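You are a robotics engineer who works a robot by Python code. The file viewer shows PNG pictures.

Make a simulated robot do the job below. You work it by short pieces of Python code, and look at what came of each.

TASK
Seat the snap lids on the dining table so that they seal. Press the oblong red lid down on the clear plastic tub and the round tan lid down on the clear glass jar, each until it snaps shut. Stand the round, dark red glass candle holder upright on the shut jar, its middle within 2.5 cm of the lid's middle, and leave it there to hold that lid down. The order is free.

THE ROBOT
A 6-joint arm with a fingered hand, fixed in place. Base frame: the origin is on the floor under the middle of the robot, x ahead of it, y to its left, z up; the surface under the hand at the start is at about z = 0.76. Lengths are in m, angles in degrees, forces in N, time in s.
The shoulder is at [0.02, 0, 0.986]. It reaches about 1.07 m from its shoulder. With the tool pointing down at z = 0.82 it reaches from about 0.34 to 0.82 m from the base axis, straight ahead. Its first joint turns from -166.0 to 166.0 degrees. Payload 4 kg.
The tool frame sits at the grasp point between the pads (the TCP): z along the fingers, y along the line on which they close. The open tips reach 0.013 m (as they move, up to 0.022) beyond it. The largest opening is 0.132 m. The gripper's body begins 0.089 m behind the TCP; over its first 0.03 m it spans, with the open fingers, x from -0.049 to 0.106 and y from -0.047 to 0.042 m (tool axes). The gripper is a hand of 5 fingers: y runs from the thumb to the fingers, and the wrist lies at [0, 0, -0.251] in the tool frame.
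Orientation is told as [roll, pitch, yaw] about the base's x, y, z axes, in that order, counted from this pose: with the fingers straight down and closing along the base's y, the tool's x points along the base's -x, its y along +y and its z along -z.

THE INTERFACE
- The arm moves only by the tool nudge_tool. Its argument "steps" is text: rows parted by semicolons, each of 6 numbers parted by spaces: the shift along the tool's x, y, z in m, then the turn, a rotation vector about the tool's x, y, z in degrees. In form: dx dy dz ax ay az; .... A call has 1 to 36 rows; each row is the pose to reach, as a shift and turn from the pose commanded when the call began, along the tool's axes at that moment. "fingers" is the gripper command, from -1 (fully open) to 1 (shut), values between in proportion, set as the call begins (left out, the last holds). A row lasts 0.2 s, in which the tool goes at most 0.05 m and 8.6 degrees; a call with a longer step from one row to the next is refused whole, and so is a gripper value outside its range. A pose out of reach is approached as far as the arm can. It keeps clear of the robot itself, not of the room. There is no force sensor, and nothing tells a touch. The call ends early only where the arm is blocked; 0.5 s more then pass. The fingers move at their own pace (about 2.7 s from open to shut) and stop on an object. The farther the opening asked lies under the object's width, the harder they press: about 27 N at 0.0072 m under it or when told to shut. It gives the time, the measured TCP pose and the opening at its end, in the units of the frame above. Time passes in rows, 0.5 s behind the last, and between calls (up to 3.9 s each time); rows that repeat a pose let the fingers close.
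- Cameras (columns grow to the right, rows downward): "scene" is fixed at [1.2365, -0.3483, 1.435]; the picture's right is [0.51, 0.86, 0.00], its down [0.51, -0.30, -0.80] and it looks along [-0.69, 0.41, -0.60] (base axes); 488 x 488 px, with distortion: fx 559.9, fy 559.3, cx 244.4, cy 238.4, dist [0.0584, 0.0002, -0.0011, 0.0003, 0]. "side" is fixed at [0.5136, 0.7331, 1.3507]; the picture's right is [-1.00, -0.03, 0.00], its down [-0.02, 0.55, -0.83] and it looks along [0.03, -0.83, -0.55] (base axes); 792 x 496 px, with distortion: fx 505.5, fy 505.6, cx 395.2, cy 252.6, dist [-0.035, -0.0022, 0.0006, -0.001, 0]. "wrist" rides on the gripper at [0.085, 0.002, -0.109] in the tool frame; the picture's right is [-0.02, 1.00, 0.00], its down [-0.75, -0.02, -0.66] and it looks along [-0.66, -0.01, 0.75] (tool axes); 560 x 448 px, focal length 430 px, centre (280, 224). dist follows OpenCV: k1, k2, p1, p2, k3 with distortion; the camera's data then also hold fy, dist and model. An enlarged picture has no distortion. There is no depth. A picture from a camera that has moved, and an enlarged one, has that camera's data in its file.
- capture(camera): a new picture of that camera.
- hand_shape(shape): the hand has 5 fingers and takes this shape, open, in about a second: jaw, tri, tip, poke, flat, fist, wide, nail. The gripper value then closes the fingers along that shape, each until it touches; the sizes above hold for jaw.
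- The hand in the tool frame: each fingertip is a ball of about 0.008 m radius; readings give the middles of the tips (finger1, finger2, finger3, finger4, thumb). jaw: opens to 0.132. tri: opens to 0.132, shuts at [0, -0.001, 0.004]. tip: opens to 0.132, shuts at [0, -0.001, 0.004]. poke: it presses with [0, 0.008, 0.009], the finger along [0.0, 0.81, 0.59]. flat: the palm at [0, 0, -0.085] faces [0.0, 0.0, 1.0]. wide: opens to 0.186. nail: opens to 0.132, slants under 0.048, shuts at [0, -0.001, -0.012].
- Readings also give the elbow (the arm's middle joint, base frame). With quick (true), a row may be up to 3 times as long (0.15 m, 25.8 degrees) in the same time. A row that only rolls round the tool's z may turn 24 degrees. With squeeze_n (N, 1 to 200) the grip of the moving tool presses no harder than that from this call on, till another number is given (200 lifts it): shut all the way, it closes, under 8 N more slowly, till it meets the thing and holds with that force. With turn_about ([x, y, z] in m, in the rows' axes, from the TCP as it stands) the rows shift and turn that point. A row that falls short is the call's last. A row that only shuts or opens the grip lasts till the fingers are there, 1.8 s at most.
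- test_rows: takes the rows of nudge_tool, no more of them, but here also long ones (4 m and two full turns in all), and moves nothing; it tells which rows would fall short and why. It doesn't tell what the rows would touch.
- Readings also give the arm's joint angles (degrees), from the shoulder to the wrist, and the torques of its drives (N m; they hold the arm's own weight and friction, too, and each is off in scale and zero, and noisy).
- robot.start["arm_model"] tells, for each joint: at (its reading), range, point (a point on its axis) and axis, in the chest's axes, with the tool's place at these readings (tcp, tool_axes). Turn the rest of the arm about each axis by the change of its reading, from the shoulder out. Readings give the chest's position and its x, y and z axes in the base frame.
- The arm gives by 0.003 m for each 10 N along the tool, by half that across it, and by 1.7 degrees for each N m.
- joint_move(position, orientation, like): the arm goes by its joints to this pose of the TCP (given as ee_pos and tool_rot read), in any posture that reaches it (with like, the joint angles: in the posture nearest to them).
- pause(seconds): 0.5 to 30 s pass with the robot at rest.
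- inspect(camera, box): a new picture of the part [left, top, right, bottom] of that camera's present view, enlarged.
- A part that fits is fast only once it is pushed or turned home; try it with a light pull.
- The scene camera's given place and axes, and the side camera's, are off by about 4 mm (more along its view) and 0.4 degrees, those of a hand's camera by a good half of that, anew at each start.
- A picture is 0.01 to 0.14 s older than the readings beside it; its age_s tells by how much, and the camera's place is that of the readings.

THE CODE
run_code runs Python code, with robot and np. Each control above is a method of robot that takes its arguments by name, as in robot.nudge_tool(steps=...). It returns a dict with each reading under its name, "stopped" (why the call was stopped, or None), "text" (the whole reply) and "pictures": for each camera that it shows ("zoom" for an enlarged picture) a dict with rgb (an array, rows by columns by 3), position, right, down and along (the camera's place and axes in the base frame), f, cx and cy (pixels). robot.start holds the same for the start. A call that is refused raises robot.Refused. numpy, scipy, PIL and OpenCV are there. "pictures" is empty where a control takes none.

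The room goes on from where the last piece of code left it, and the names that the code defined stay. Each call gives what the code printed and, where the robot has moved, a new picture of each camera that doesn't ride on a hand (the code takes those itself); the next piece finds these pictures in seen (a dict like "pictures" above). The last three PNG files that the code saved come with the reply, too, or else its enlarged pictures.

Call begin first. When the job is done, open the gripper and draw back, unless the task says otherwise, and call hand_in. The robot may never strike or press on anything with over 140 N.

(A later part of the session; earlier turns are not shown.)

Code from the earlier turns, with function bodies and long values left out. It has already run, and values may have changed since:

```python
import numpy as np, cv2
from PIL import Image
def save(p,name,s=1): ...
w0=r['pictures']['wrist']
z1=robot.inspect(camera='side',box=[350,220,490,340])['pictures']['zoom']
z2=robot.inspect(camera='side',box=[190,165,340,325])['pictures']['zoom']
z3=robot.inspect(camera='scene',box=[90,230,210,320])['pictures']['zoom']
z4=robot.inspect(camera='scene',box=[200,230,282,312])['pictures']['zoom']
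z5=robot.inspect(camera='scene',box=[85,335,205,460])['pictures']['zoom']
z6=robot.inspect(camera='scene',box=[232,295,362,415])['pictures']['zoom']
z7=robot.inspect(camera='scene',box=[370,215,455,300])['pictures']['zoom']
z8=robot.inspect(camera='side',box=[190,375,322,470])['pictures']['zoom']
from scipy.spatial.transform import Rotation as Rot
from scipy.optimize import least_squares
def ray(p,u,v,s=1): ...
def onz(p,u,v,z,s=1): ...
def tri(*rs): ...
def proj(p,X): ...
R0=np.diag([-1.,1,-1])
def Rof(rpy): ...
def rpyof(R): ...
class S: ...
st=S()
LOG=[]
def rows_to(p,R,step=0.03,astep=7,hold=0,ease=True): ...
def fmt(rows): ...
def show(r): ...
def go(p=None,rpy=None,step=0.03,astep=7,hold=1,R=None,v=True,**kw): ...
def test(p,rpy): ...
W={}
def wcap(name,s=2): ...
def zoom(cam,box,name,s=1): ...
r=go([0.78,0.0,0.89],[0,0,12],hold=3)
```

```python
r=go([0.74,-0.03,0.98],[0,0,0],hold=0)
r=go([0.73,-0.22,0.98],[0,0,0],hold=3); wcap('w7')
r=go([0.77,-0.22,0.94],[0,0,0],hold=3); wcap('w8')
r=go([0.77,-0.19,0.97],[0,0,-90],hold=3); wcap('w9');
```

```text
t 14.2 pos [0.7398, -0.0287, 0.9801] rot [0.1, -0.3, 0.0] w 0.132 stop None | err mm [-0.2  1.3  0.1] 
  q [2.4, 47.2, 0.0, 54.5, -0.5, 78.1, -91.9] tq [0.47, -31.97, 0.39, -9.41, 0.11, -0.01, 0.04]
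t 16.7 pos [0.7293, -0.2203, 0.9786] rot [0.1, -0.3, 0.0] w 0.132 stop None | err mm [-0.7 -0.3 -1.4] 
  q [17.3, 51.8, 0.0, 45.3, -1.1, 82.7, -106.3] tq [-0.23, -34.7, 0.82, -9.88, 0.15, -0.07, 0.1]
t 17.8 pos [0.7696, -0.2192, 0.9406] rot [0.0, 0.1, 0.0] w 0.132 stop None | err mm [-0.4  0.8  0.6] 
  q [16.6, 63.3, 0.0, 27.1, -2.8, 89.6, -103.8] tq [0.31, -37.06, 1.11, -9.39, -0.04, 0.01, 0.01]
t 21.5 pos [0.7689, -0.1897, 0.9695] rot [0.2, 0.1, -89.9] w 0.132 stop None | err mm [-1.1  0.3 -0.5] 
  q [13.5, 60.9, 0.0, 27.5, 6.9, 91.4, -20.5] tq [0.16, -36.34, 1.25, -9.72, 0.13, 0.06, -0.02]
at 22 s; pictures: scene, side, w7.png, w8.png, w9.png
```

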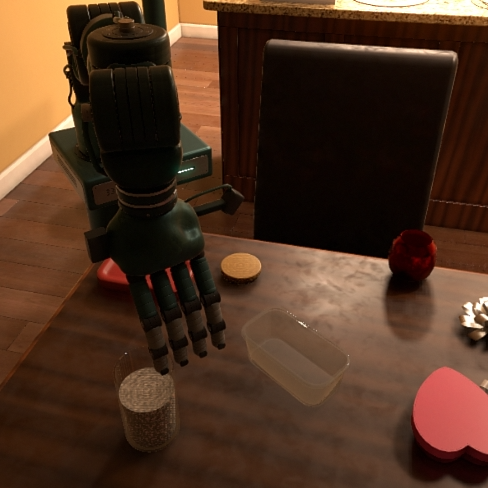

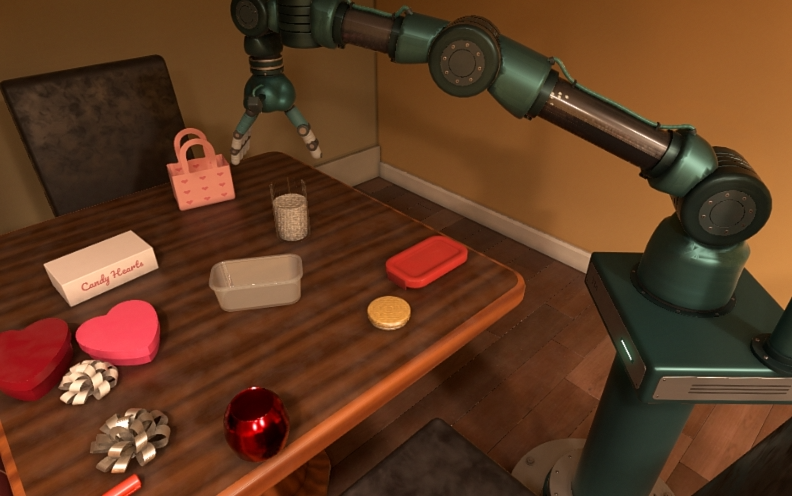

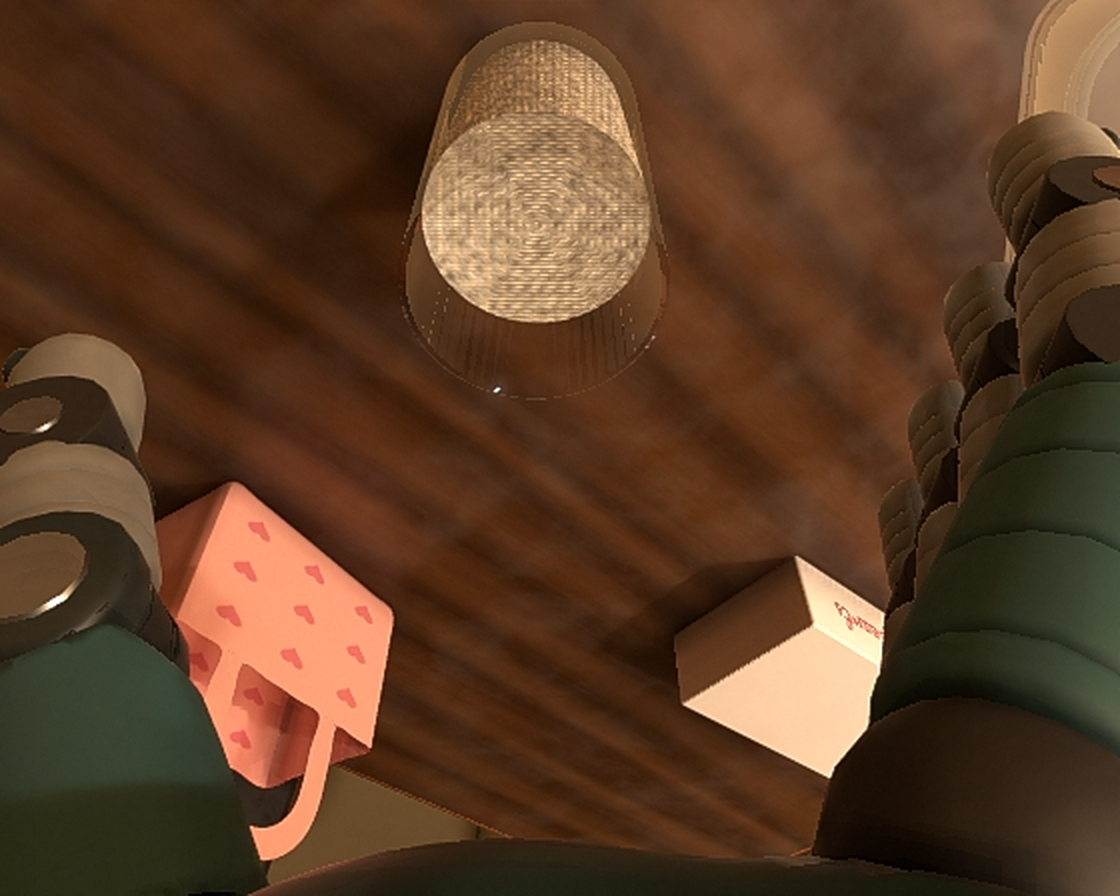

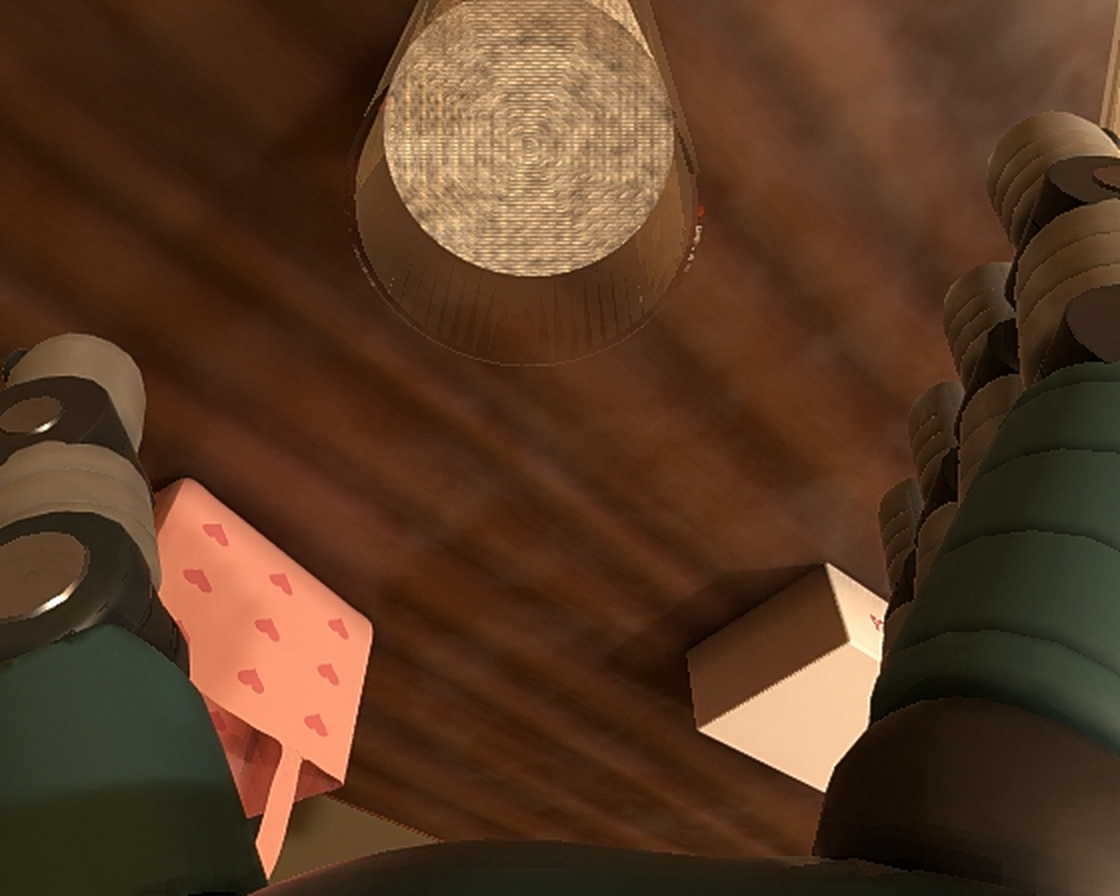

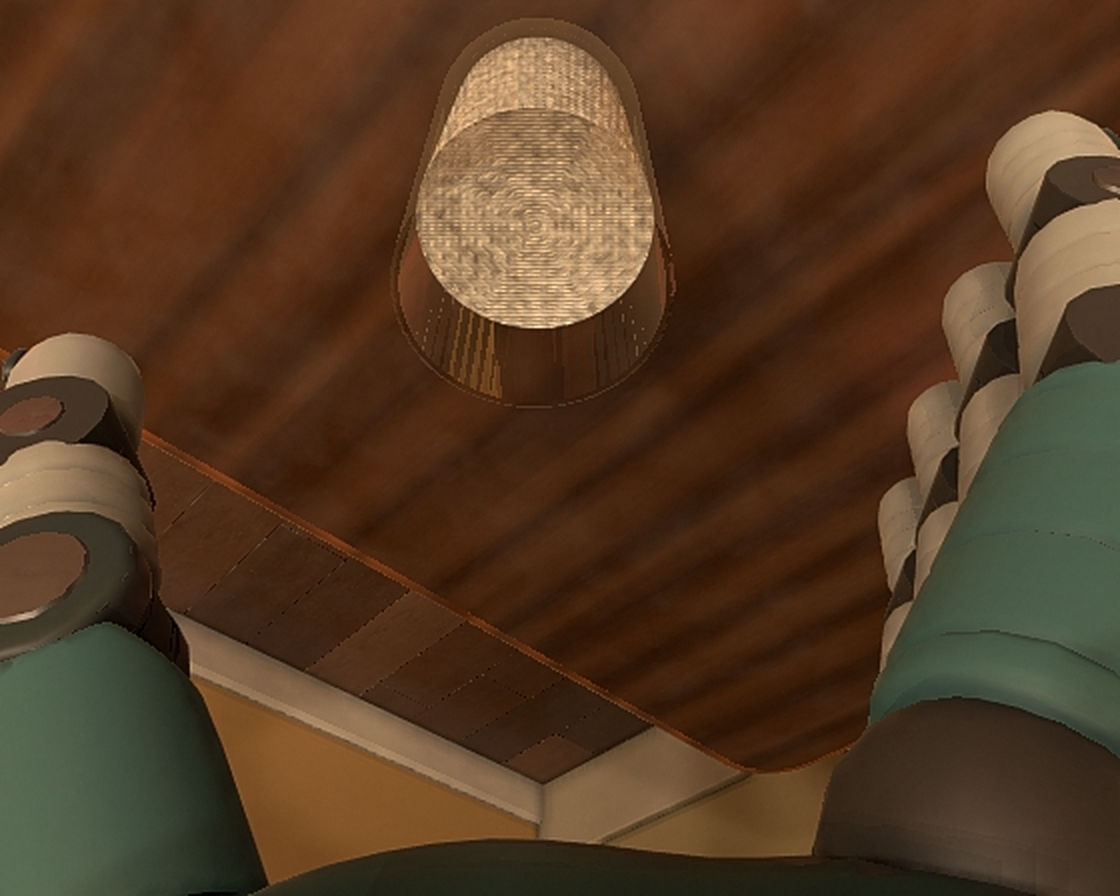

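```python
r=go([0.62,-0.10,1.0],[0,0,-90],hold=0,v=False)
r=go([0.55,0.13,0.95],[0,0,-90],hold=3); wcap('w10')
zoom('side',[35,220,170,312],'zb',1.4); zoom('side',[225,165,357,250],'zj',1.4);
```

```text
t 26.5 pos [0.5487, 0.1303, 0.9503] rot [0.1, 0.1, -89.8] w 0.132 stop None | err mm [-1.3  0.3  0.3] 
  q [-13.8, 25.5, 0.0, 100.5, -0.1, 53.9, 13.7] tq [0.7, -23.65, 1.0, -8.59, -0.02, -0.02, 0.07]
at 27 s; pictures: scene, side, w10.png, zb.png, zj.png
```

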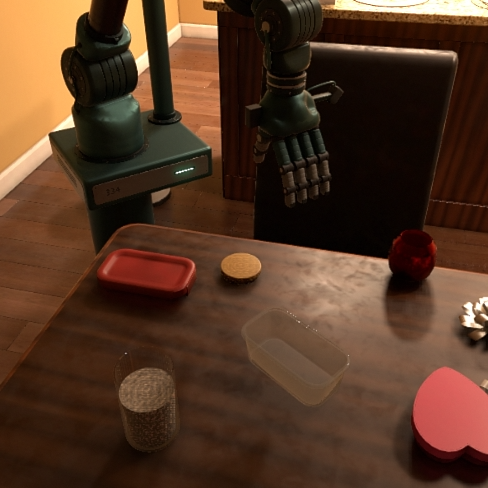

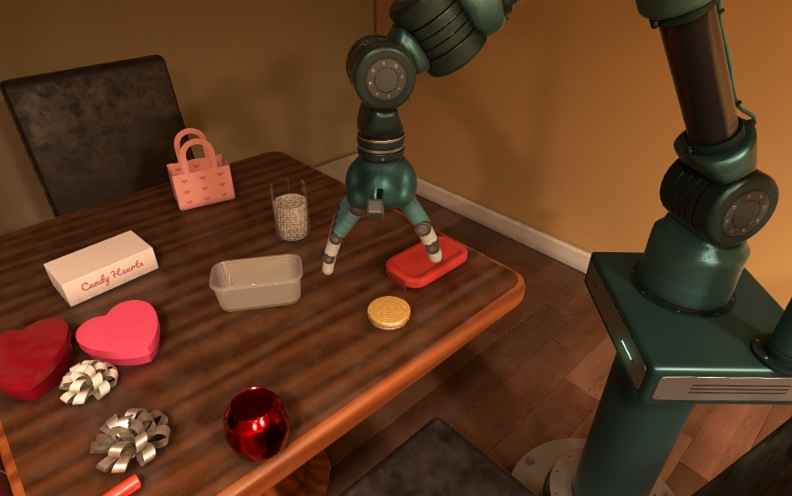

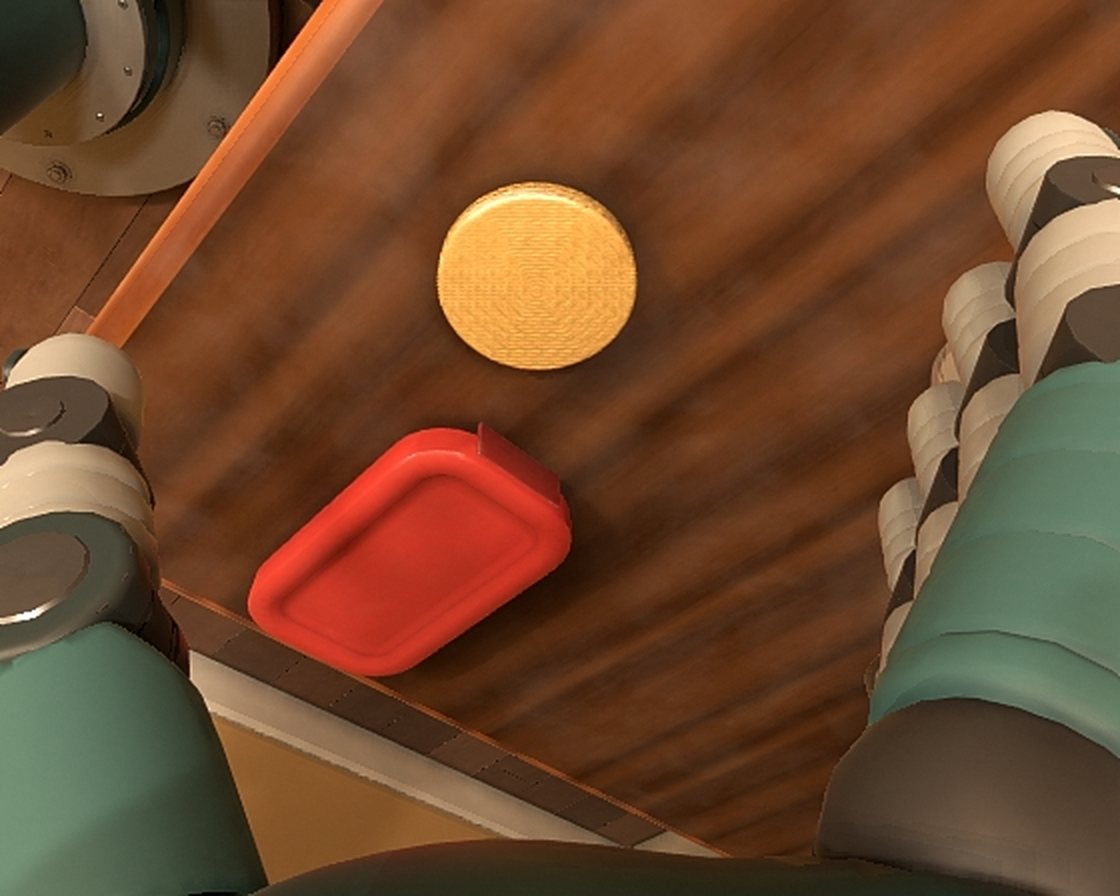

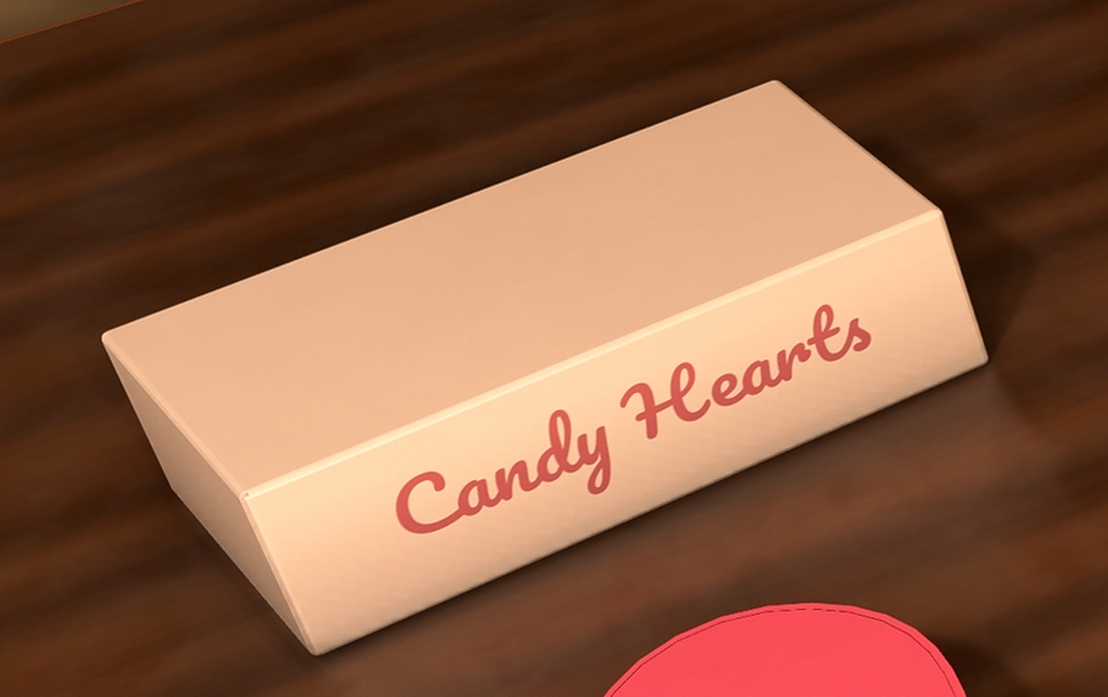

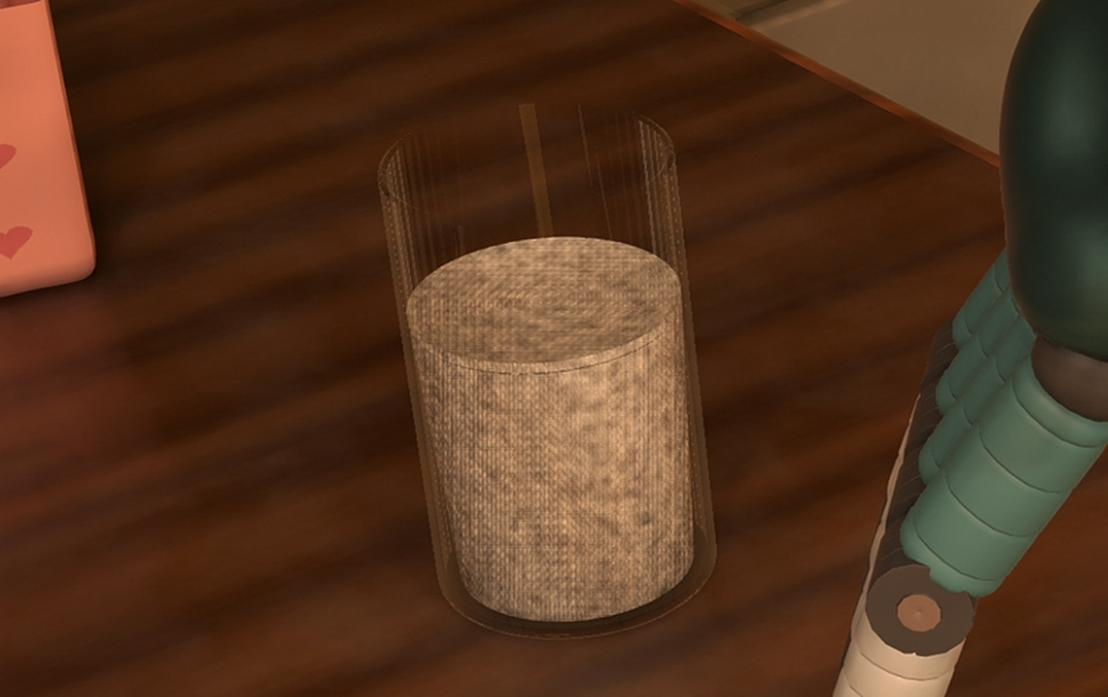

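```python
from scipy.ndimage import map_coordinates, gaussian_filter
from scipy.spatial import ConvexHull
W.update(w0=w0,z1=z1,z2=z2,z3=z3,z4=z4,z5=z5,z6=z6,z7=z7,z8=z8)
def camtype(p):
    if np.linalg.norm(p['position']-np.array([1.2365,-0.3483,1.435]))<1e-3: return 'scene'
    if np.linalg.norm(p['position']-np.array([0.5136,0.7331,1.3507]))<1e-3: return 'side'
    return 'wrist'
CAL={k:np.zeros(6) for k in ('wrist','side','scene')}
def cor(p,cal=None,extra=None):
    c=(cal or CAL)[camtype(p)].copy()
    if extra is not None: c=c+extra
    M=np.c_[p['right'],p['down'],p['along']]
    U,_,Vt=np.linalg.svd(M); M=U@Vt
    M2=M@Rot.from_rotvec(c[3:]).as_matrix()
    q=dict(p); q['position']=p['position']+M@c[:3]; q['right'],q['down'],q['along']=M2.T
    return q
def ring(cx,cy,z,L,Wd,r,yaw=0,n=24):
    pts=[]
    for k,(sx,sy) in enumerate([(1,1),(-1,1),(-1,-1),(1,-1)]):
        a=np.linspace(0,np.pi/2,n)+k*np.pi/2
        pts.append(np.c_[sx*(L/2-r)+r*np.cos(a),sy*(Wd/2-r)+r*np.sin(a)])
    P=np.vstack(pts); c,s=np.cos(np.radians(yaw)),np.sin(np.radians(yaw))
    return np.c_[cx+c*P[:,0]-s*P[:,1],cy+s*P[:,0]+c*P[:,1],np.full(len(P),z)]
def circ(cx,cy,z,r,n=120):
    a=np.arange(n)*2*np.pi/n; return np.c_[cx+r*np.cos(a),cy+r*np.sin(a),np.full(n,z)]
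def hullpts(uv,sp=6):
    h=ConvexHull(uv); P=uv[h.vertices]; P=np.vstack([P,P[:1]])
    d=np.r_[0,np.cumsum(np.linalg.norm(np.diff(P,axis=0),axis=1))]
    t=np.arange(0,d[-1],sp); f=lambda t:np.c_[np.interp(t%d[-1],d,P[:,0]),np.interp(t%d[-1],d,P[:,1])]
    Q=f(t); T=f(t+1.5)-f(t-1.5); T/=np.linalg.norm(T,axis=1)[:,None]; N=np.c_[T[:,1],-T[:,0]]
    if np.mean(np.sum((Q-Q.mean(0))*N,1))<0: N=-N
    return Q,N
def edges(p,Q,N,rad,chan,sign=1,thr=3,outer=False):
    im=p['rgb'].astype(float); g=gaussian_filter(chan(im),0.7); H,Wd=g.shape
    out=[]; ts=np.arange(-rad,rad+.01,0.25)
    for q,n in zip(Q,N):
        t_=np.array([-n[1],n[0]]); prof=0; ok=True
        for o in (-1.5,0,1.5):
            X=q+ts[:,None]*n+o*t_
            if X[:,0].min()<1 or X[:,1].min()<1 or X[:,0].max()>Wd-2 or X[:,1].max()>H-2: ok=False;break
            prof=prof+map_coordinates(g,[X[:,1],X[:,0]],order=1)/3
        if not ok: continue
        d=-np.gradient(gaussian_filter(prof,2))*4
        d=np.abs(d) if sign==0 else d*sign
        i=np.argmax(d)
        if outer:
            pk=[j for j in range(1,len(d)-1) if d[j]>=d[j-1] and d[j]>=d[j+1] and d[j]>max(thr,0.4*d.max())]
            if not pk: continue
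            i=pk[-1]
        if d[i]<thr or i==0 or i==len(ts)-1: continue
        out.append(q+ts[i]*n)
    return np.array(out).reshape(-1,2)
def sdist(uv,E):
    h=ConvexHull(uv); return (E@h.equations[:,:2].T+h.equations[:,2]).max(1)
def overlay(p,curves=(),pts=(),s=2,box=None):
    im=np.array(Image.fromarray(p['rgb']).resize((int(p['rgb'].shape[1]*s),int(p['rgb'].shape[0]*s)),Image.LANCZOS))
    for c in curves:
        Q,_=hullpts(c,4)
        for q in Q: cv2.circle(im,tuple(np.round(((q+.5)*s-.5)*16).astype(int).tolist()),12,(0,255,0),-1,cv2.LINE_AA,4)
    for E in pts:
        for q in E: cv2.circle(im,tuple(np.round(((q+.5)*s-.5)*16).astype(int).tolist()),18,(0,160,255),-1,cv2.LINE_AA,4)
    if box is not None: im=im[max(0,int(box[1]*s)):int(box[3]*s),max(0,int(box[0]*s)):int(box[2]*s)]
    return im
def sheet(ims,name,cols=3,sz=(520,440)):
    rows=int(np.ceil(len(ims)/cols)); S_=np.zeros((rows*sz[1],cols*sz[0],3),np.uint8)
    for i,im in enumerate(ims):
        k=min(sz[0]/im.shape[1],sz[1]/im.shape[0]); j=cv2.resize(im,None,fx=k,fy=k,interpolation=cv2.INTER_AREA if k<1 else cv2.INTER_CUBIC)[:sz[1],:sz[0]]
        S_[i//cols*sz[1]:i//cols*sz[1]+j.shape[0],i%cols*sz[0]:i%cols*sz[0]+j.shape[1]]=j
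    Image.fromarray(S_).save(name)
PT={'A':[('w0',639,625,2),('w5',319,596,2),('w6',257,612,2),('w7',797,556,2),('w8',828,563,2),('w1',525,811,2),('zb',989,360,1.4)],
'B':[('w0',641,673,2),('w5',299,673,2),('w6',226,711,2),('w7',814,625,2),('w8',849,641,2),('zb',941,212,1.4)],
'C':[('w0',783,744,2),('w5',518,801,2),('zb',245,495,1.4)],
'D':[('w0',779,714,2),('w5',520,728,2),('w6',507,766,2),('zb',316,656,1.4)],
'E':[('w0',563,724,2),('w7',685,706,2),('w8',700,731,2),('zb',777,80,1.4)],
'G':[('w0',703,787,2),('w5',400,847,2),('zb',102,336,1.4)],
'fill':[('w7',537,222,2),('w8',530,146,2),('w9',535,225,2),('z5',451,384,1.8),('zj',544,299,1.4)],
'tan':[('w4',541,97,2),('w3',725,576,2),('w10',537,285,2),('z4',436,374,1.8),('z1',266,371,1)],
't1':[('z1',337,291,1),('z3',777,463,1.8),('w10',481,423,2)],
't2':[('z1',263,246,1),('z3',714,594,1.8)],
't3':[('z1',337,253,1),('z3',772,400,1.8),('w10',479,453,2)],
't4':[('z1',262,210,1),('z3',708,527,1.8),('w10',557,505,2)]}
P3={}
for k,v in PT.items():
    P3[k],e=tri(*[ray(W[n],u,v_,s) for n,u,v_,s in v]); print(k,P3[k],e)
    ww=[x for x in v if x[0][0]=='w']
    if len(ww)>2: print('    wrist only',tri(*[ray(W[n],u,v_,s) for n,u,v_,s in ww]))
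```

```text
A [ 1.0212 -0.0894  0.7585] [0.0004, 0.0017, 0.0017, 0.001, 0.0017, 0.001, 0.0038]
    wrist only (array([ 1.0166, -0.0897,  0.7611]), [0.0005, 0.0006, 0.001, 0.0007, 0.0003, 0.0004])
B [ 1.0229 -0.0899  0.8056] [0.0014, 0.0009, 0.0003, 0.0011, 0.0016, 0.0033]
    wrist only (array([ 1.0201, -0.0901,  0.8067]), [0.001, 0.0004, 0.0006, 0.0009, 0.0006])
C [1.1349 0.0384 0.8054] [0.0021, 0.0013, 0.0031]
D [1.1354 0.0398 0.7607] [0.0112, 0.0058, 0.0052, 0.0005]
    wrist only (array([1.1208, 0.0372, 0.7695]), [0.011, 0.0055, 0.0056])
E [ 1.0979 -0.1533  0.8065] [0.0028, 0.0009, 0.0011, 0.0032]
    wrist only (array([ 1.0896, -0.1539,  0.8103]), [0.0016, 0.0016, 0.0002])
G [ 1.2109 -0.0262  0.805 ] [0.0027, 0.0021, 0.003]
fill [ 0.7679 -0.2235  0.8443] [0.0034, 0.004, 0.0046, 0.0059, 0.0049]
    wrist only (array([ 0.7656, -0.2257,  0.8432]), [0.0016, 0.002, 0.0035])
tan [0.5454 0.0492 0.7789] [0.0045, 0.0038, 0.0062, 0.0051, 0.0024]
    wrist only (array([0.544 , 0.0469, 0.7779]), [0.0023, 0.0042, 0.0058])
t1 [ 0.5163 -0.0255  0.7635] [0.0027, 0.0029, 0.0046]
t2 [ 0.5546 -0.0601  0.7633] [0.0007, 0.0007]
t3 [ 0.5167 -0.0256  0.7843] [0.0028, 0.0028, 0.0044]
t4 [ 0.5505 -0.0594  0.783 ] [0.0044, 0.0023, 0.0056]
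at 27 s; pictures: none, as the robot has not moved
```

```python
PT['D']=PT['D'][1:]
names=list(PT); wn=sorted({n for v in PT.values() for n,_,_,_ in v if n[0]=='w'})
def unpack(x):
    cal={k:x[i*6:i*6+6] for i,k in enumerate(('wrist','side','scene'))}
    ex={n:x[18+i*6:24+i*6] for i,n in enumerate(wn)}; o=18+6*len(wn)
    return cal,ex,{k:x[o+3*i:o+3*i+3] for i,k in enumerate(names)}
sig=np.r_[[.0025]*3,[.0045]*3,[.004,.004,.007],[.007]*3,[.004,.004,.007],[.007]*3,np.tile(np.r_[[.0004]*3,[.001]*3],len(wn))]
def res(x):
    cal,ex,P=unpack(x); r=[x[:len(sig)]/sig]
    for k,v in PT.items():
        for n,u,v_,s in v:
            q=cor(W[n],cal,ex.get(n)); r.append((proj(q,P[k])[0]-((np.array([u,v_])+.5)/s-.5))/(0.7 if n[0]=='w' else 1.5))
    return np.concatenate(r)
x0=np.r_[np.zeros(len(sig)),np.concatenate([P3[k] for k in names])]
sol=least_squares(res,x0,loss='soft_l1',x_scale=1e-3); cal,ex,P=unpack(sol.x)
print(sol.cost); 
for k in cal: print(k,cal[k][:3]*1000,np.degrees(cal[k][3:]))
for k,v in PT.items(): print(k,P[k],tri(*[ray(cor(W[n],cal,ex.get(n)),u,v_,s) for n,u,v_,s in v])[1])
CAL.update(cal)
```

```text
15.975246284553055
wrist [ 4.7362  0.4336 -0.141 ] [ 0.0306 -0.003  -0.101 ]
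side [0.8376 1.0445 3.932 ] [-0.0364  0.1385 -0.0858]
scene [-1.9144 -0.5211 -1.2148] [-0.1137 -0.1301  0.3254]
A [ 1.0166 -0.0849  0.761 ] [0.0008, 0.0004, 0.0008, 0.0003, 0.0002, 0.0003, 0.0002]
B [ 1.0179 -0.0854  0.8082] [0.0007, 0.0006, 0.0008, 0.0004, 0.0004, 0.0006]
C [1.1267 0.0423 0.8086] [0.0003, 0.0002, 0.0004]
D [1.1277 0.042  0.7595] [0.0002, 0.0002, 0.0002]
E [ 1.0911 -0.1486  0.8095] [0.0012, 0.0011, 0.0004, 0.0003]
G [ 1.2021 -0.0219  0.8079] [0.001, 0.0011, 0.0002]
fill [ 0.7677 -0.2225  0.8432] [0.0006, 0.0002, 0.0002, 0.0001, 0.0006]
tan [0.5446 0.0499 0.7786] [0.0004, 0.0003, 0.0006, 0.0003, 0.0001]
t1 [ 0.516  -0.0291  0.7607] [0.0005, 0.0004, 0.0006]
t2 [ 0.5508 -0.0634  0.7598] [0.0001, 0.0001]
t3 [ 0.5165 -0.0293  0.7817] [0.0006, 0.0003, 0.0003]
t4 [ 0.5501 -0.0629  0.7806] [0.0009, 0.0004, 0.0008]
at 27 s; pictures: none, as the robot has not moved
```

```python
EX=dict(ex)
def C(n): return cor(W[n],CAL,EX.get(n))
lum=lambda im:im.mean(2)
redc=lambda im:(im[...,0]-im[...,1])/(im.sum(2)+30)*300
def fit(model,x0,views,rads=(5,3,2),prior=None,name=None,cols=3):
    x=np.array(x0,float)
    for rad in rads:
        Es={}
        for n,(chan,sign,flt,*o) in views.items():
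            q=C(n); uv=proj(q,model(x)); Q,N=hullpts(uv,5); m=flt(Q,N) if flt else np.ones(len(Q),bool)
            k=1 if n[0]=='w' else 2
            Es[n]=edges(q,Q[m],N[m],rad*k,chan,sign,thr=1.0,outer=bool(o))
        def rs(x_):
            r=[sdist(proj(C(n),model(x_)),E)/(0.5 if n[0]=='w' else 1) for n,E in Es.items() if len(E)]
            if prior is not None: r.append((x_-np.array(x0))/np.array(prior))
            return np.concatenate(r)
        x=least_squares(rs,x,loss='cauchy',x_scale=np.where(np.abs(x)>3,1,1e-3)).x
    print('fit',x,{n:(len(E),round(float(np.median(np.abs(sdist(proj(C(n),model(x)),E)))),2)) for n,E in Es.items() if len(E)})
    if name:
        ims=[]
        for n,E in Es.items():
            uv=proj(C(n),model(x)); b=np.r_[uv.min(0)-15,uv.max(0)+15]
            ims.append(overlay(W[n],[uv],[E],s=3 if n[0]=='w' else 1.5,box=b))
        sheet(ims,name,cols)
    return x
def tanm(x,cx=None):
    cx,cy,zt,r,h=x; return np.vstack([circ(cx,cy,zt,r-0.0015),circ(cx,cy,zt-0.0005,r-0.0005),circ(cx,cy,zt-0.0015,r),circ(cx,cy,zt-h,r)])
far=lambda Q,N:N[:,1]>-0.2; top=lambda Q,N:N[:,1]<0.2
tan=fit(tanm,[0.5446,0.0499,0.7786,0.0365,0.01],{'w1':(lum,1,far),'w2':(lum,1,far),'w3':(lum,1,far),'w4':(lum,1,far),'w10':(lum,1,far),'z1':(lum,1,None),'z4':(lum,1,top)},prior=[1,1,1,1,.003],name='f1.png',cols=4)
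def redm(x):
    cx,cy,zt,L,Wd,r,yaw,h=x
    return np.vstack([ring(cx,cy,zt-0.004*(1-np.sin(a)),L-0.008*(1-np.cos(a)),Wd-0.008*(1-np.cos(a)),r-0.004*(1-np.cos(a)),yaw) for a in (0,.4,.8,1.2,1.57)]+[ring(cx,cy,zt-h,L,Wd,r,yaw)])
red=fit(redm,[0.475,-0.105,0.786,0.165,0.098,0.024,45,0.018],{n:(redc,1,None) for n in('w1','w2','w3','w10','z1','z3')},rads=(8,4,2),name='f2.png')
def tubm(x):
    cx,cy,zt,L,Wd,r,yaw=x; return np.vstack([ring(cx,cy,zt,L-.002,Wd-.002,r-.001,yaw),ring(cx,cy,zt-0.001,L,Wd,r,yaw),ring(cx,cy,zt-0.003,L,Wd,r,yaw)])
tub=fit(tubm,[0.785,0.0,0.817,0.158,0.09,0.022,12],{'w0':(lum,1,far,1),'w1':(lum,1,far,1),'w4':(lum,1,far,1),'w5':(lum,1,lambda Q,N:N[:,1]>-0.9,1),'w6':(lum,1,None,1),'z2':(lum,1,top,1),'z6':(lum,0,top,1)},rads=(8,4,2),name='f3.png',cols=4)
```

```text
fit [0.5448 0.0497 0.7794 0.037  0.0133] {'w1': (30, 0.27), 'w2': (25, 1.03), 'w3': (33, 0.45), 'w4': (52, 0.58), 'w10': (35, 0.77), 'z1': (101, 0.71), 'z4': (78, 0.78)}
fit [ 0.4744 -0.1058  0.7879  0.1709  0.0989  0.0309 45.0993  0.0178] {'w1': (102, 0.42), 'w2': (113, 0.26), 'w3': (115, 0.59), 'w10': (88, 0.75), 'z1': (167, 0.65), 'z3': (202, 0.51)}
fit [ 0.7841 -0.0004  0.8202  0.1614  0.0897  0.0262 13.2168] {'w0': (46, 0.16), 'w1': (30, 0.11), 'w4': (42, 0.18), 'w5': (111, 0.87), 'w6': (123, 0.16), 'z2': (78, 0.62), 'z6': (102, 1.64)}
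at 27 s; pictures: f2.png
```

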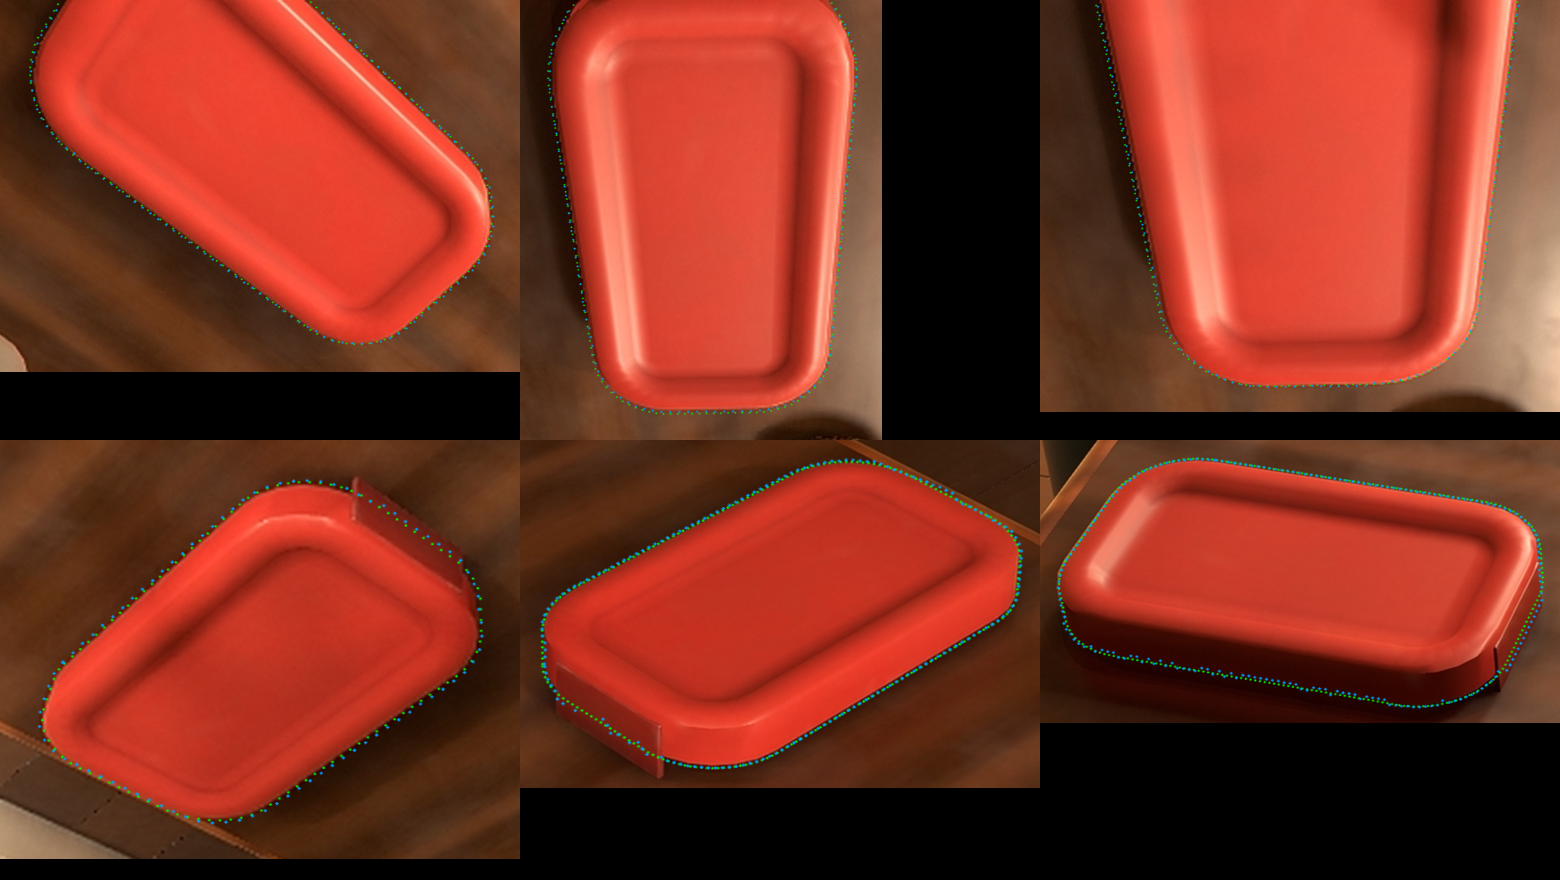

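View /workdir/runs/start0/f3.png

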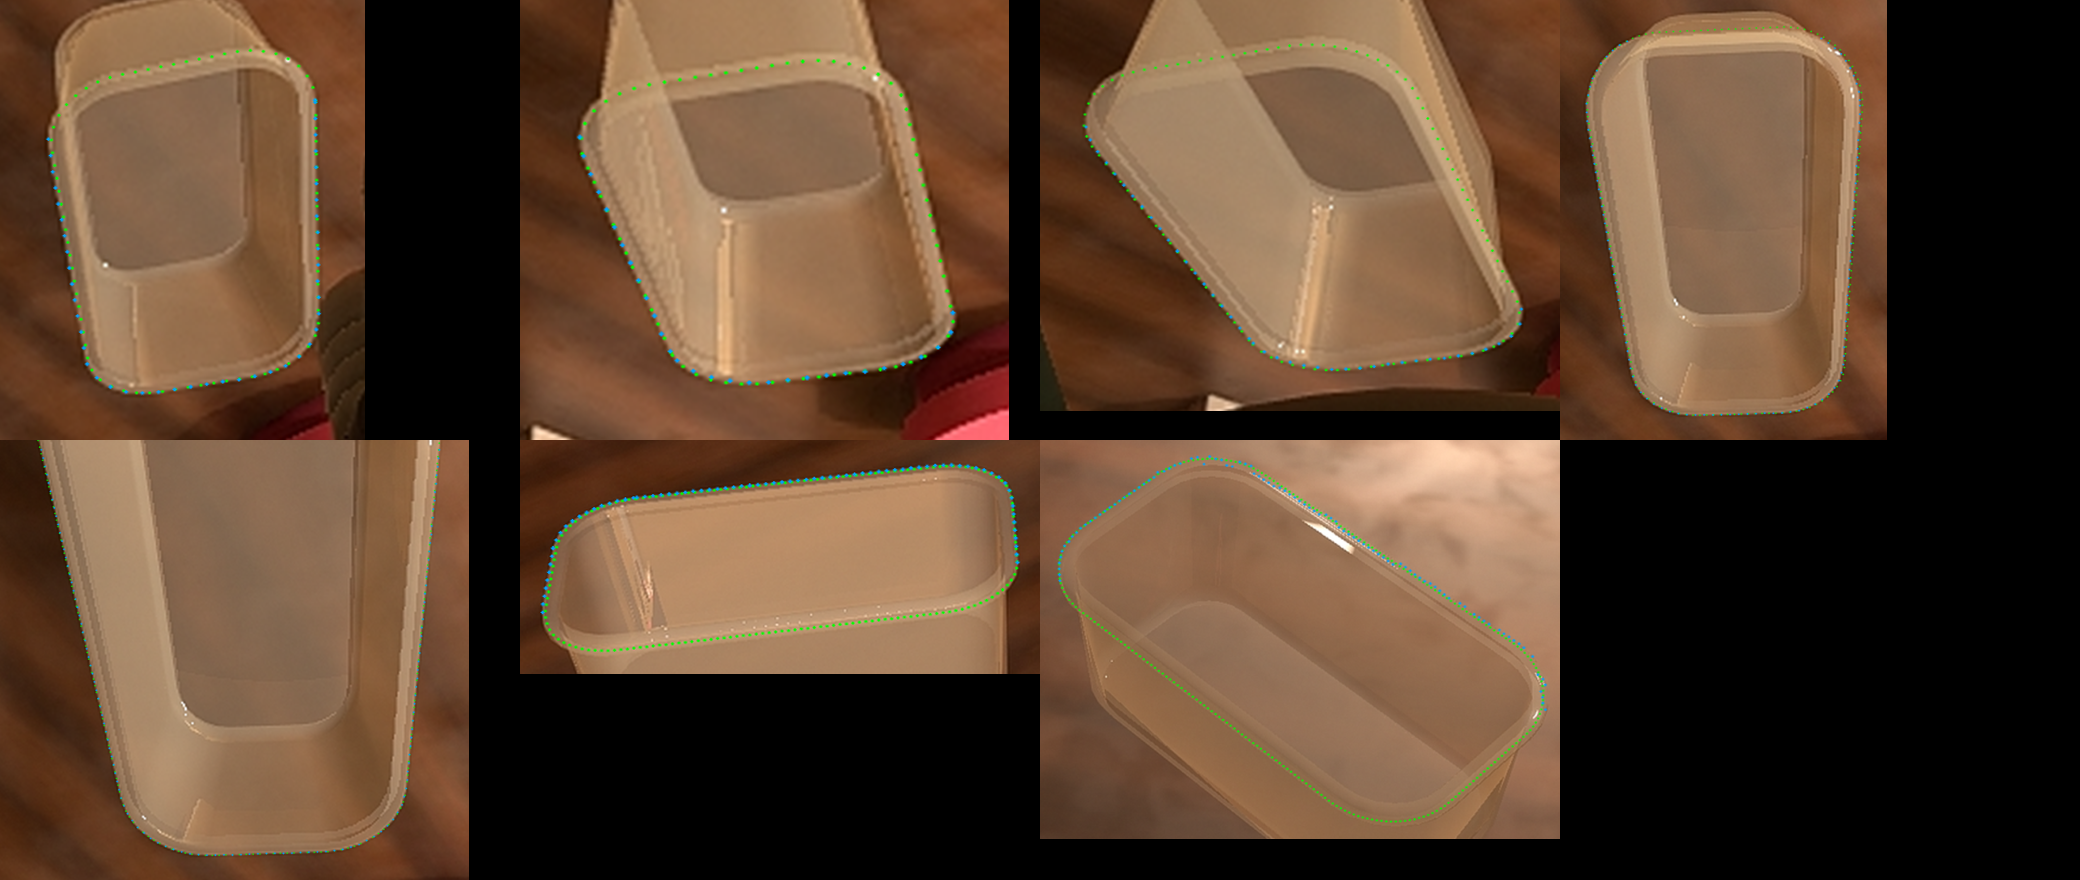

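View /workdir/runs/start0/f1.png

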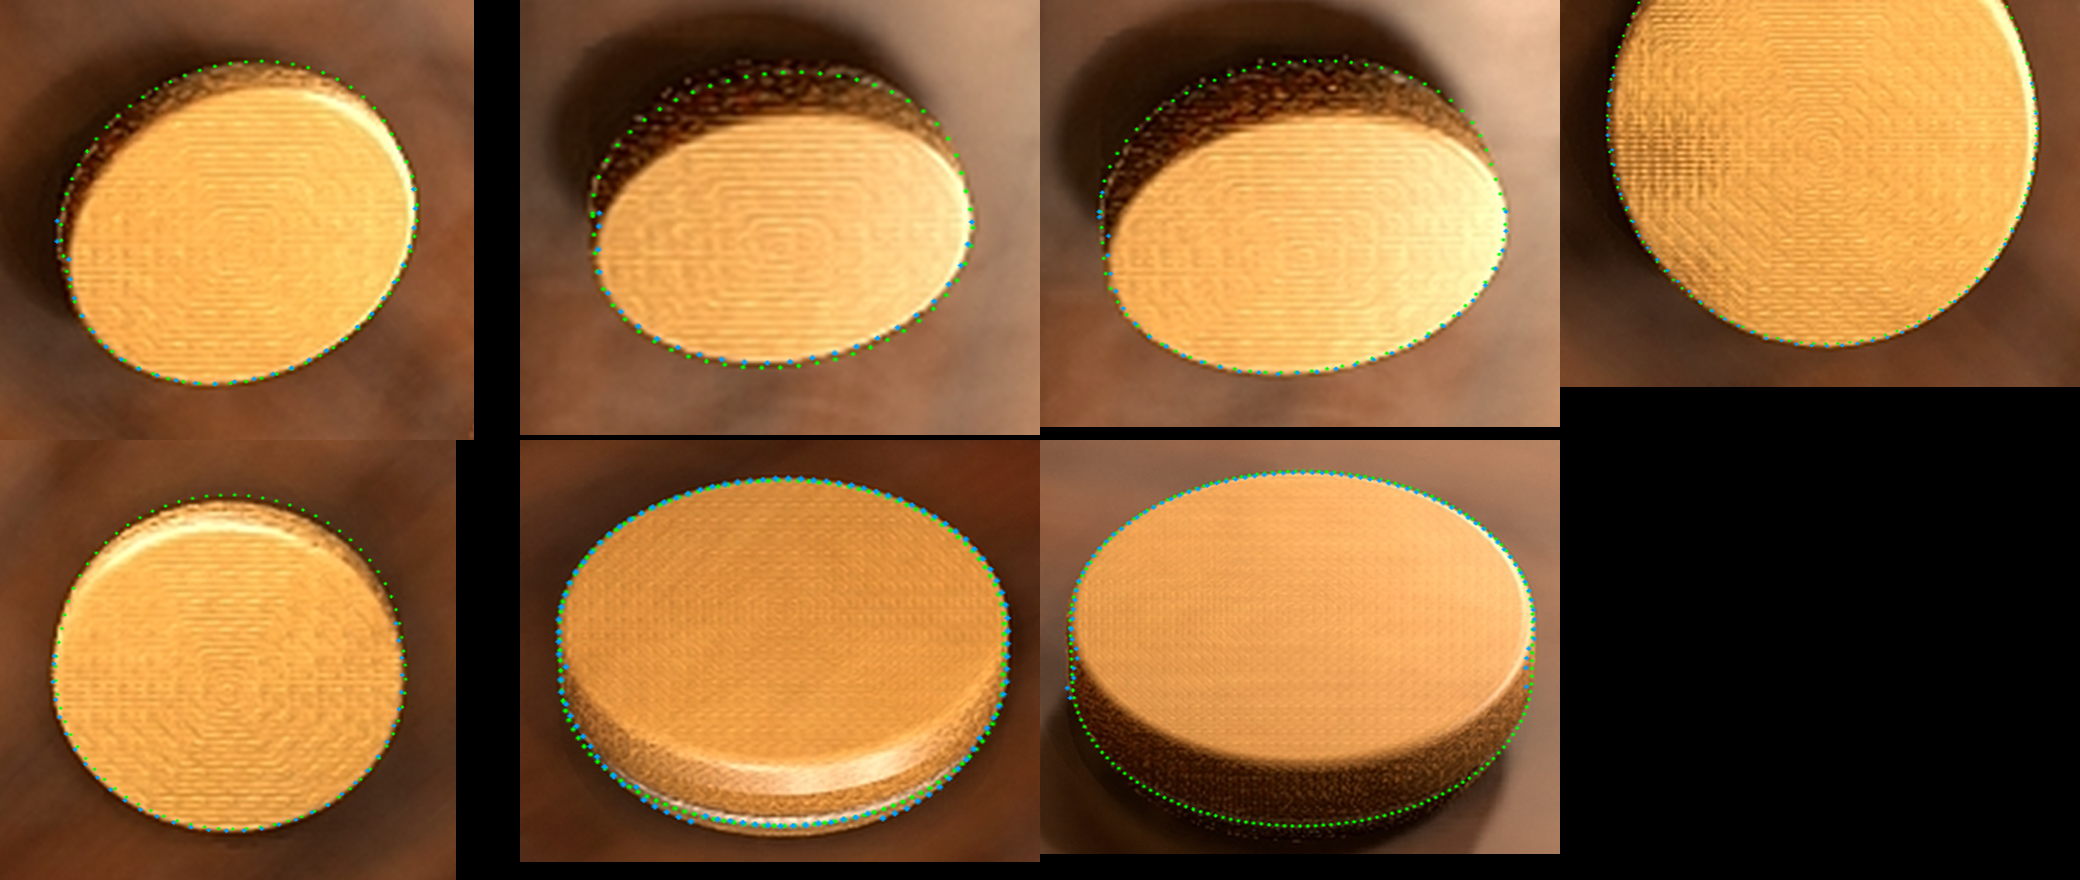

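```python
def jarm(x):
    cx,cy,zt,r=x; return np.vstack([circ(cx,cy,zt,r-.0005),circ(cx,cy,zt-0.001,r)])
jar=fit(jarm,[0.7677,-0.2225,0.885,0.037],{'w7':(lum,0,far,1),'w8':(lum,0,far,1),'w9':(lum,0,far,1),'z5':(lum,0,top,1),'zj':(lum,0,top,1)},rads=(4,2,2),name='f4.png')
go([0.48,-0.10,0.88],[0,0,45.1],hold=0)
for f in (-0.7,-0.45,-0.3,-0.12,0.3,1,-0.75):
    r=go(hold=4,fingers=f,v=False); print(f,r['width'],r['fingertips'])
```

```text
fit [ 0.7677 -0.2226  0.8845  0.0373] {'w7': (43, 0.35), 'w8': (54, 0.45), 'w9': (47, 0.22), 'z5': (72, 0.83), 'zj': (31, 1.63)}
t 31.4 pos [0.4797, -0.1005, 0.8799] rot [0.1, -0.1, 45.2] w 0.132 stop None | err mm [-0.3 -0.5 -0.1] 
  q [12.4, 23.4, 0.0, 118.2, -0.2, 38.4, -147.4] tq [0.07, -20.53, 0.85, -6.32, 0.15, 0.18, 0.13]
-0.7 0.1113 [[0.0345, 0.0645, 0.005], [0.0119, 0.0638, 0.005], [-0.0121, 0.0643, 0.0048], [-0.035, 0.0643, 0.005], [0.0003, -0.0651, 0.0042]]
-0.45 0.0948 [[0.0348, 0.0559, 0.0059], [0.0122, 0.0566, 0.0052], [-0.0119, 0.0562, 0.0048], [-0.0344, 0.0565, 0.0052], [-0.0001, -0.0578, 0.0045]]
-0.3 0.0836 [[0.0348, 0.0495, 0.0042], [0.013, 0.0497, 0.0054], [-0.0127, 0.0504, 0.005], [-0.0349, 0.0495, 0.0048], [0.0004, -0.0533, 0.0033]]
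-0.12 0.0735 [[0.035, 0.0452, 0.0053], [0.0123, 0.045, 0.0056], [-0.0116, 0.0454, 0.0046], [-0.0351, 0.0453, 0.0056], [0.0, -0.0463, 0.0036]]
0.3 0.0478 [[0.0355, 0.0309, 0.0052], [0.0123, 0.0314, 0.0049], [-0.012, 0.0303, 0.0045], [-0.0351, 0.0307, 0.0055], [-0.0004, -0.0333, 0.0024]]
1 0.0 [[0.0347, -0.0057, 0.0006], [0.0126, 0.0027, 0.0053], [-0.0124, 0.0023, 0.0048], [-0.0355, -0.006, -0.0001], [0.0003, -0.0005, -0.0005]]
-0.75 0.1146 [[0.0356, 0.0646, 0.005], [0.0116, 0.0663, 0.0053], [-0.0121, 0.0666, 0.0047], [-0.0355, 0.0652, 0.0051], [0.0004, -0.068, 0.0033]]
at 47 s; pictures: scene, side, f4.png
```

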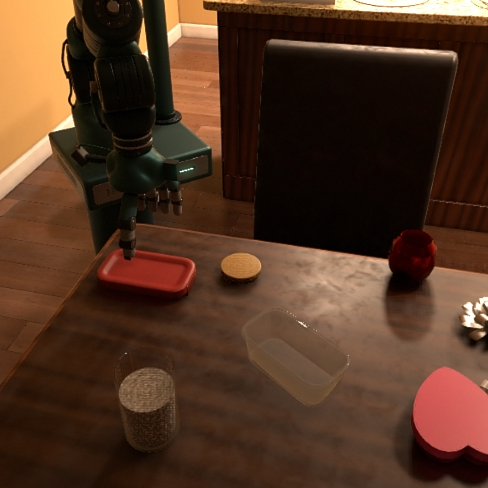

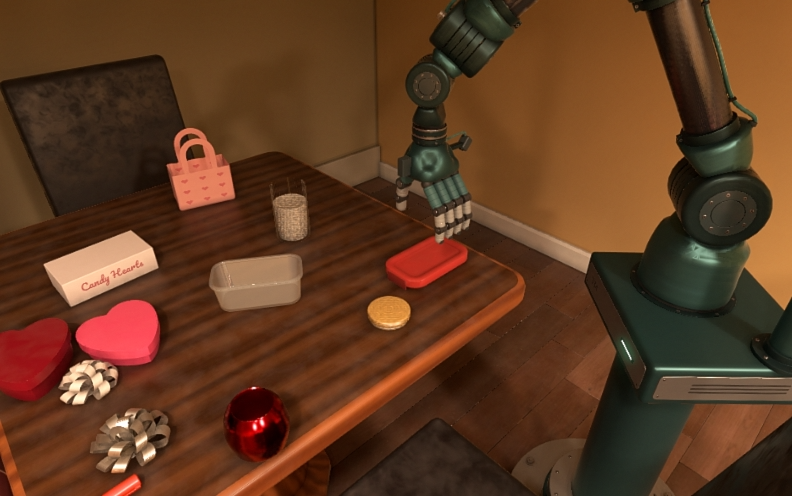

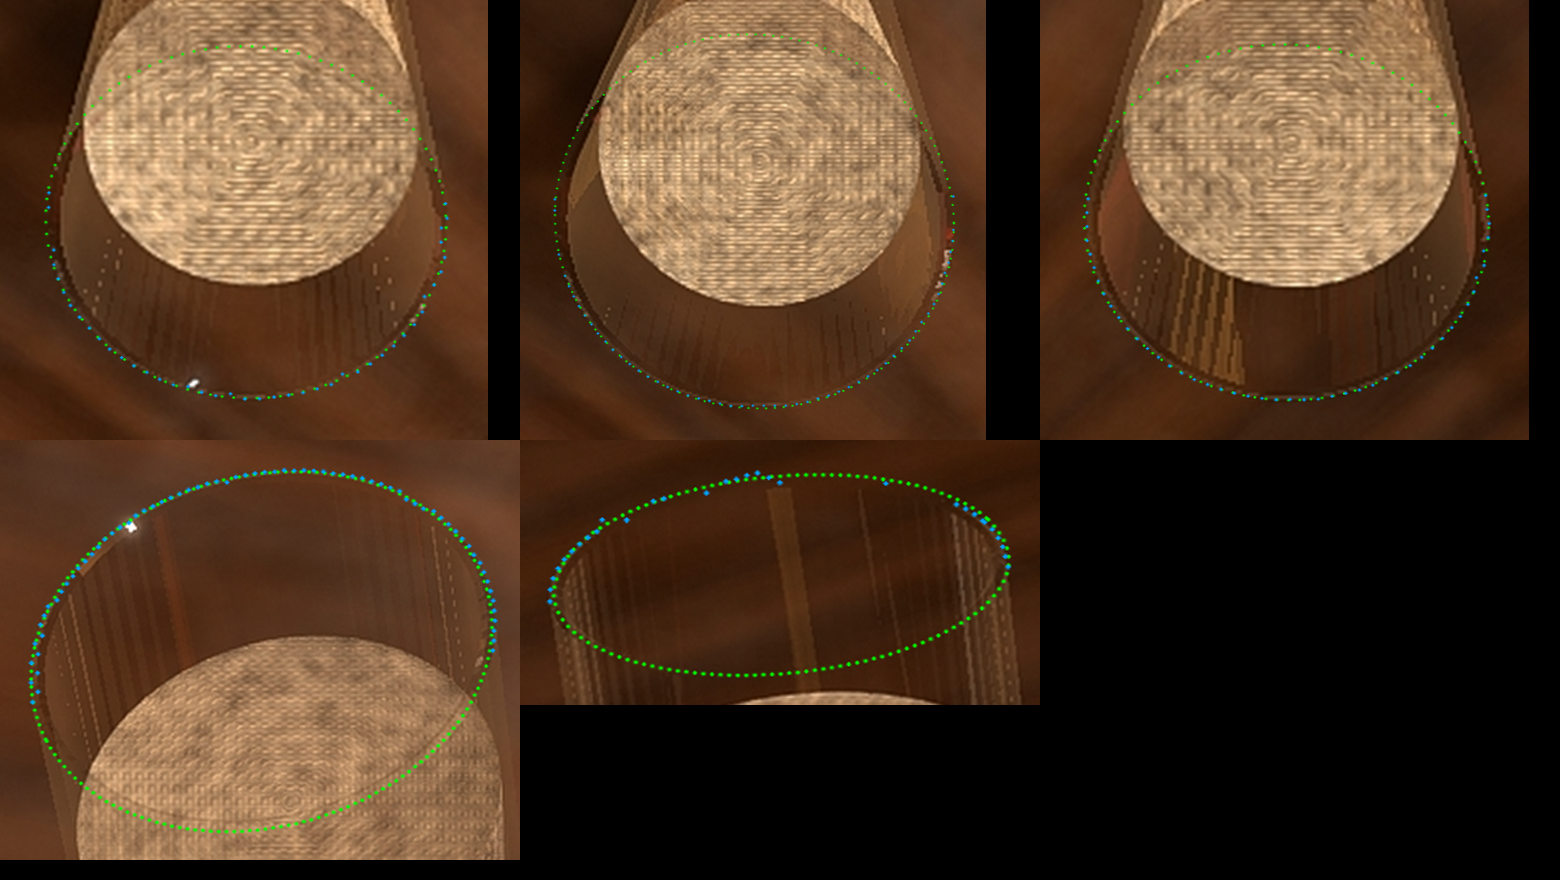

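```python
yv=np.array([-np.sin(np.radians(45.1)),np.cos(np.radians(45.1)),0])
pg=np.array([0.4744,-0.1058,0.7815])+0.0008*yv
go(pg+[0,0,0.04],hold=2)
go(pg,step=0.01,hold=3); wcap('w11'); zoom('side',[360,200,495,310],'za',1.3); zoom('scene',[85,215,205,320],'zc',1.6);
```

```text
t 48.2 pos [0.4739, -0.1052, 0.8216] rot [0.2, -0.1, 45.0] w 0.1145 stop None | err mm [0.1 0.  0.1] 
  q [13.1, 29.0, 0.0, 121.5, -0.2, 29.6, -148.1] tq [-0.25, -22.17, 0.53, -5.4, 0.16, -0.07, 0.12]
t 50.3 pos [0.4748, -0.1045, 0.7817] rot [0.1, -0.1, 45.0] w 0.1145 stop None | err mm [1.  0.7 0.2] 
  q [13.1, 33.4, 0.0, 122.5, -0.1, 24.1, -148.1] tq [0.37, -23.74, 1.27, -4.82, 0.0, 0.12, 0.02]
at 50 s; pictures: scene, side, w11.png, za.png, zc.png
```

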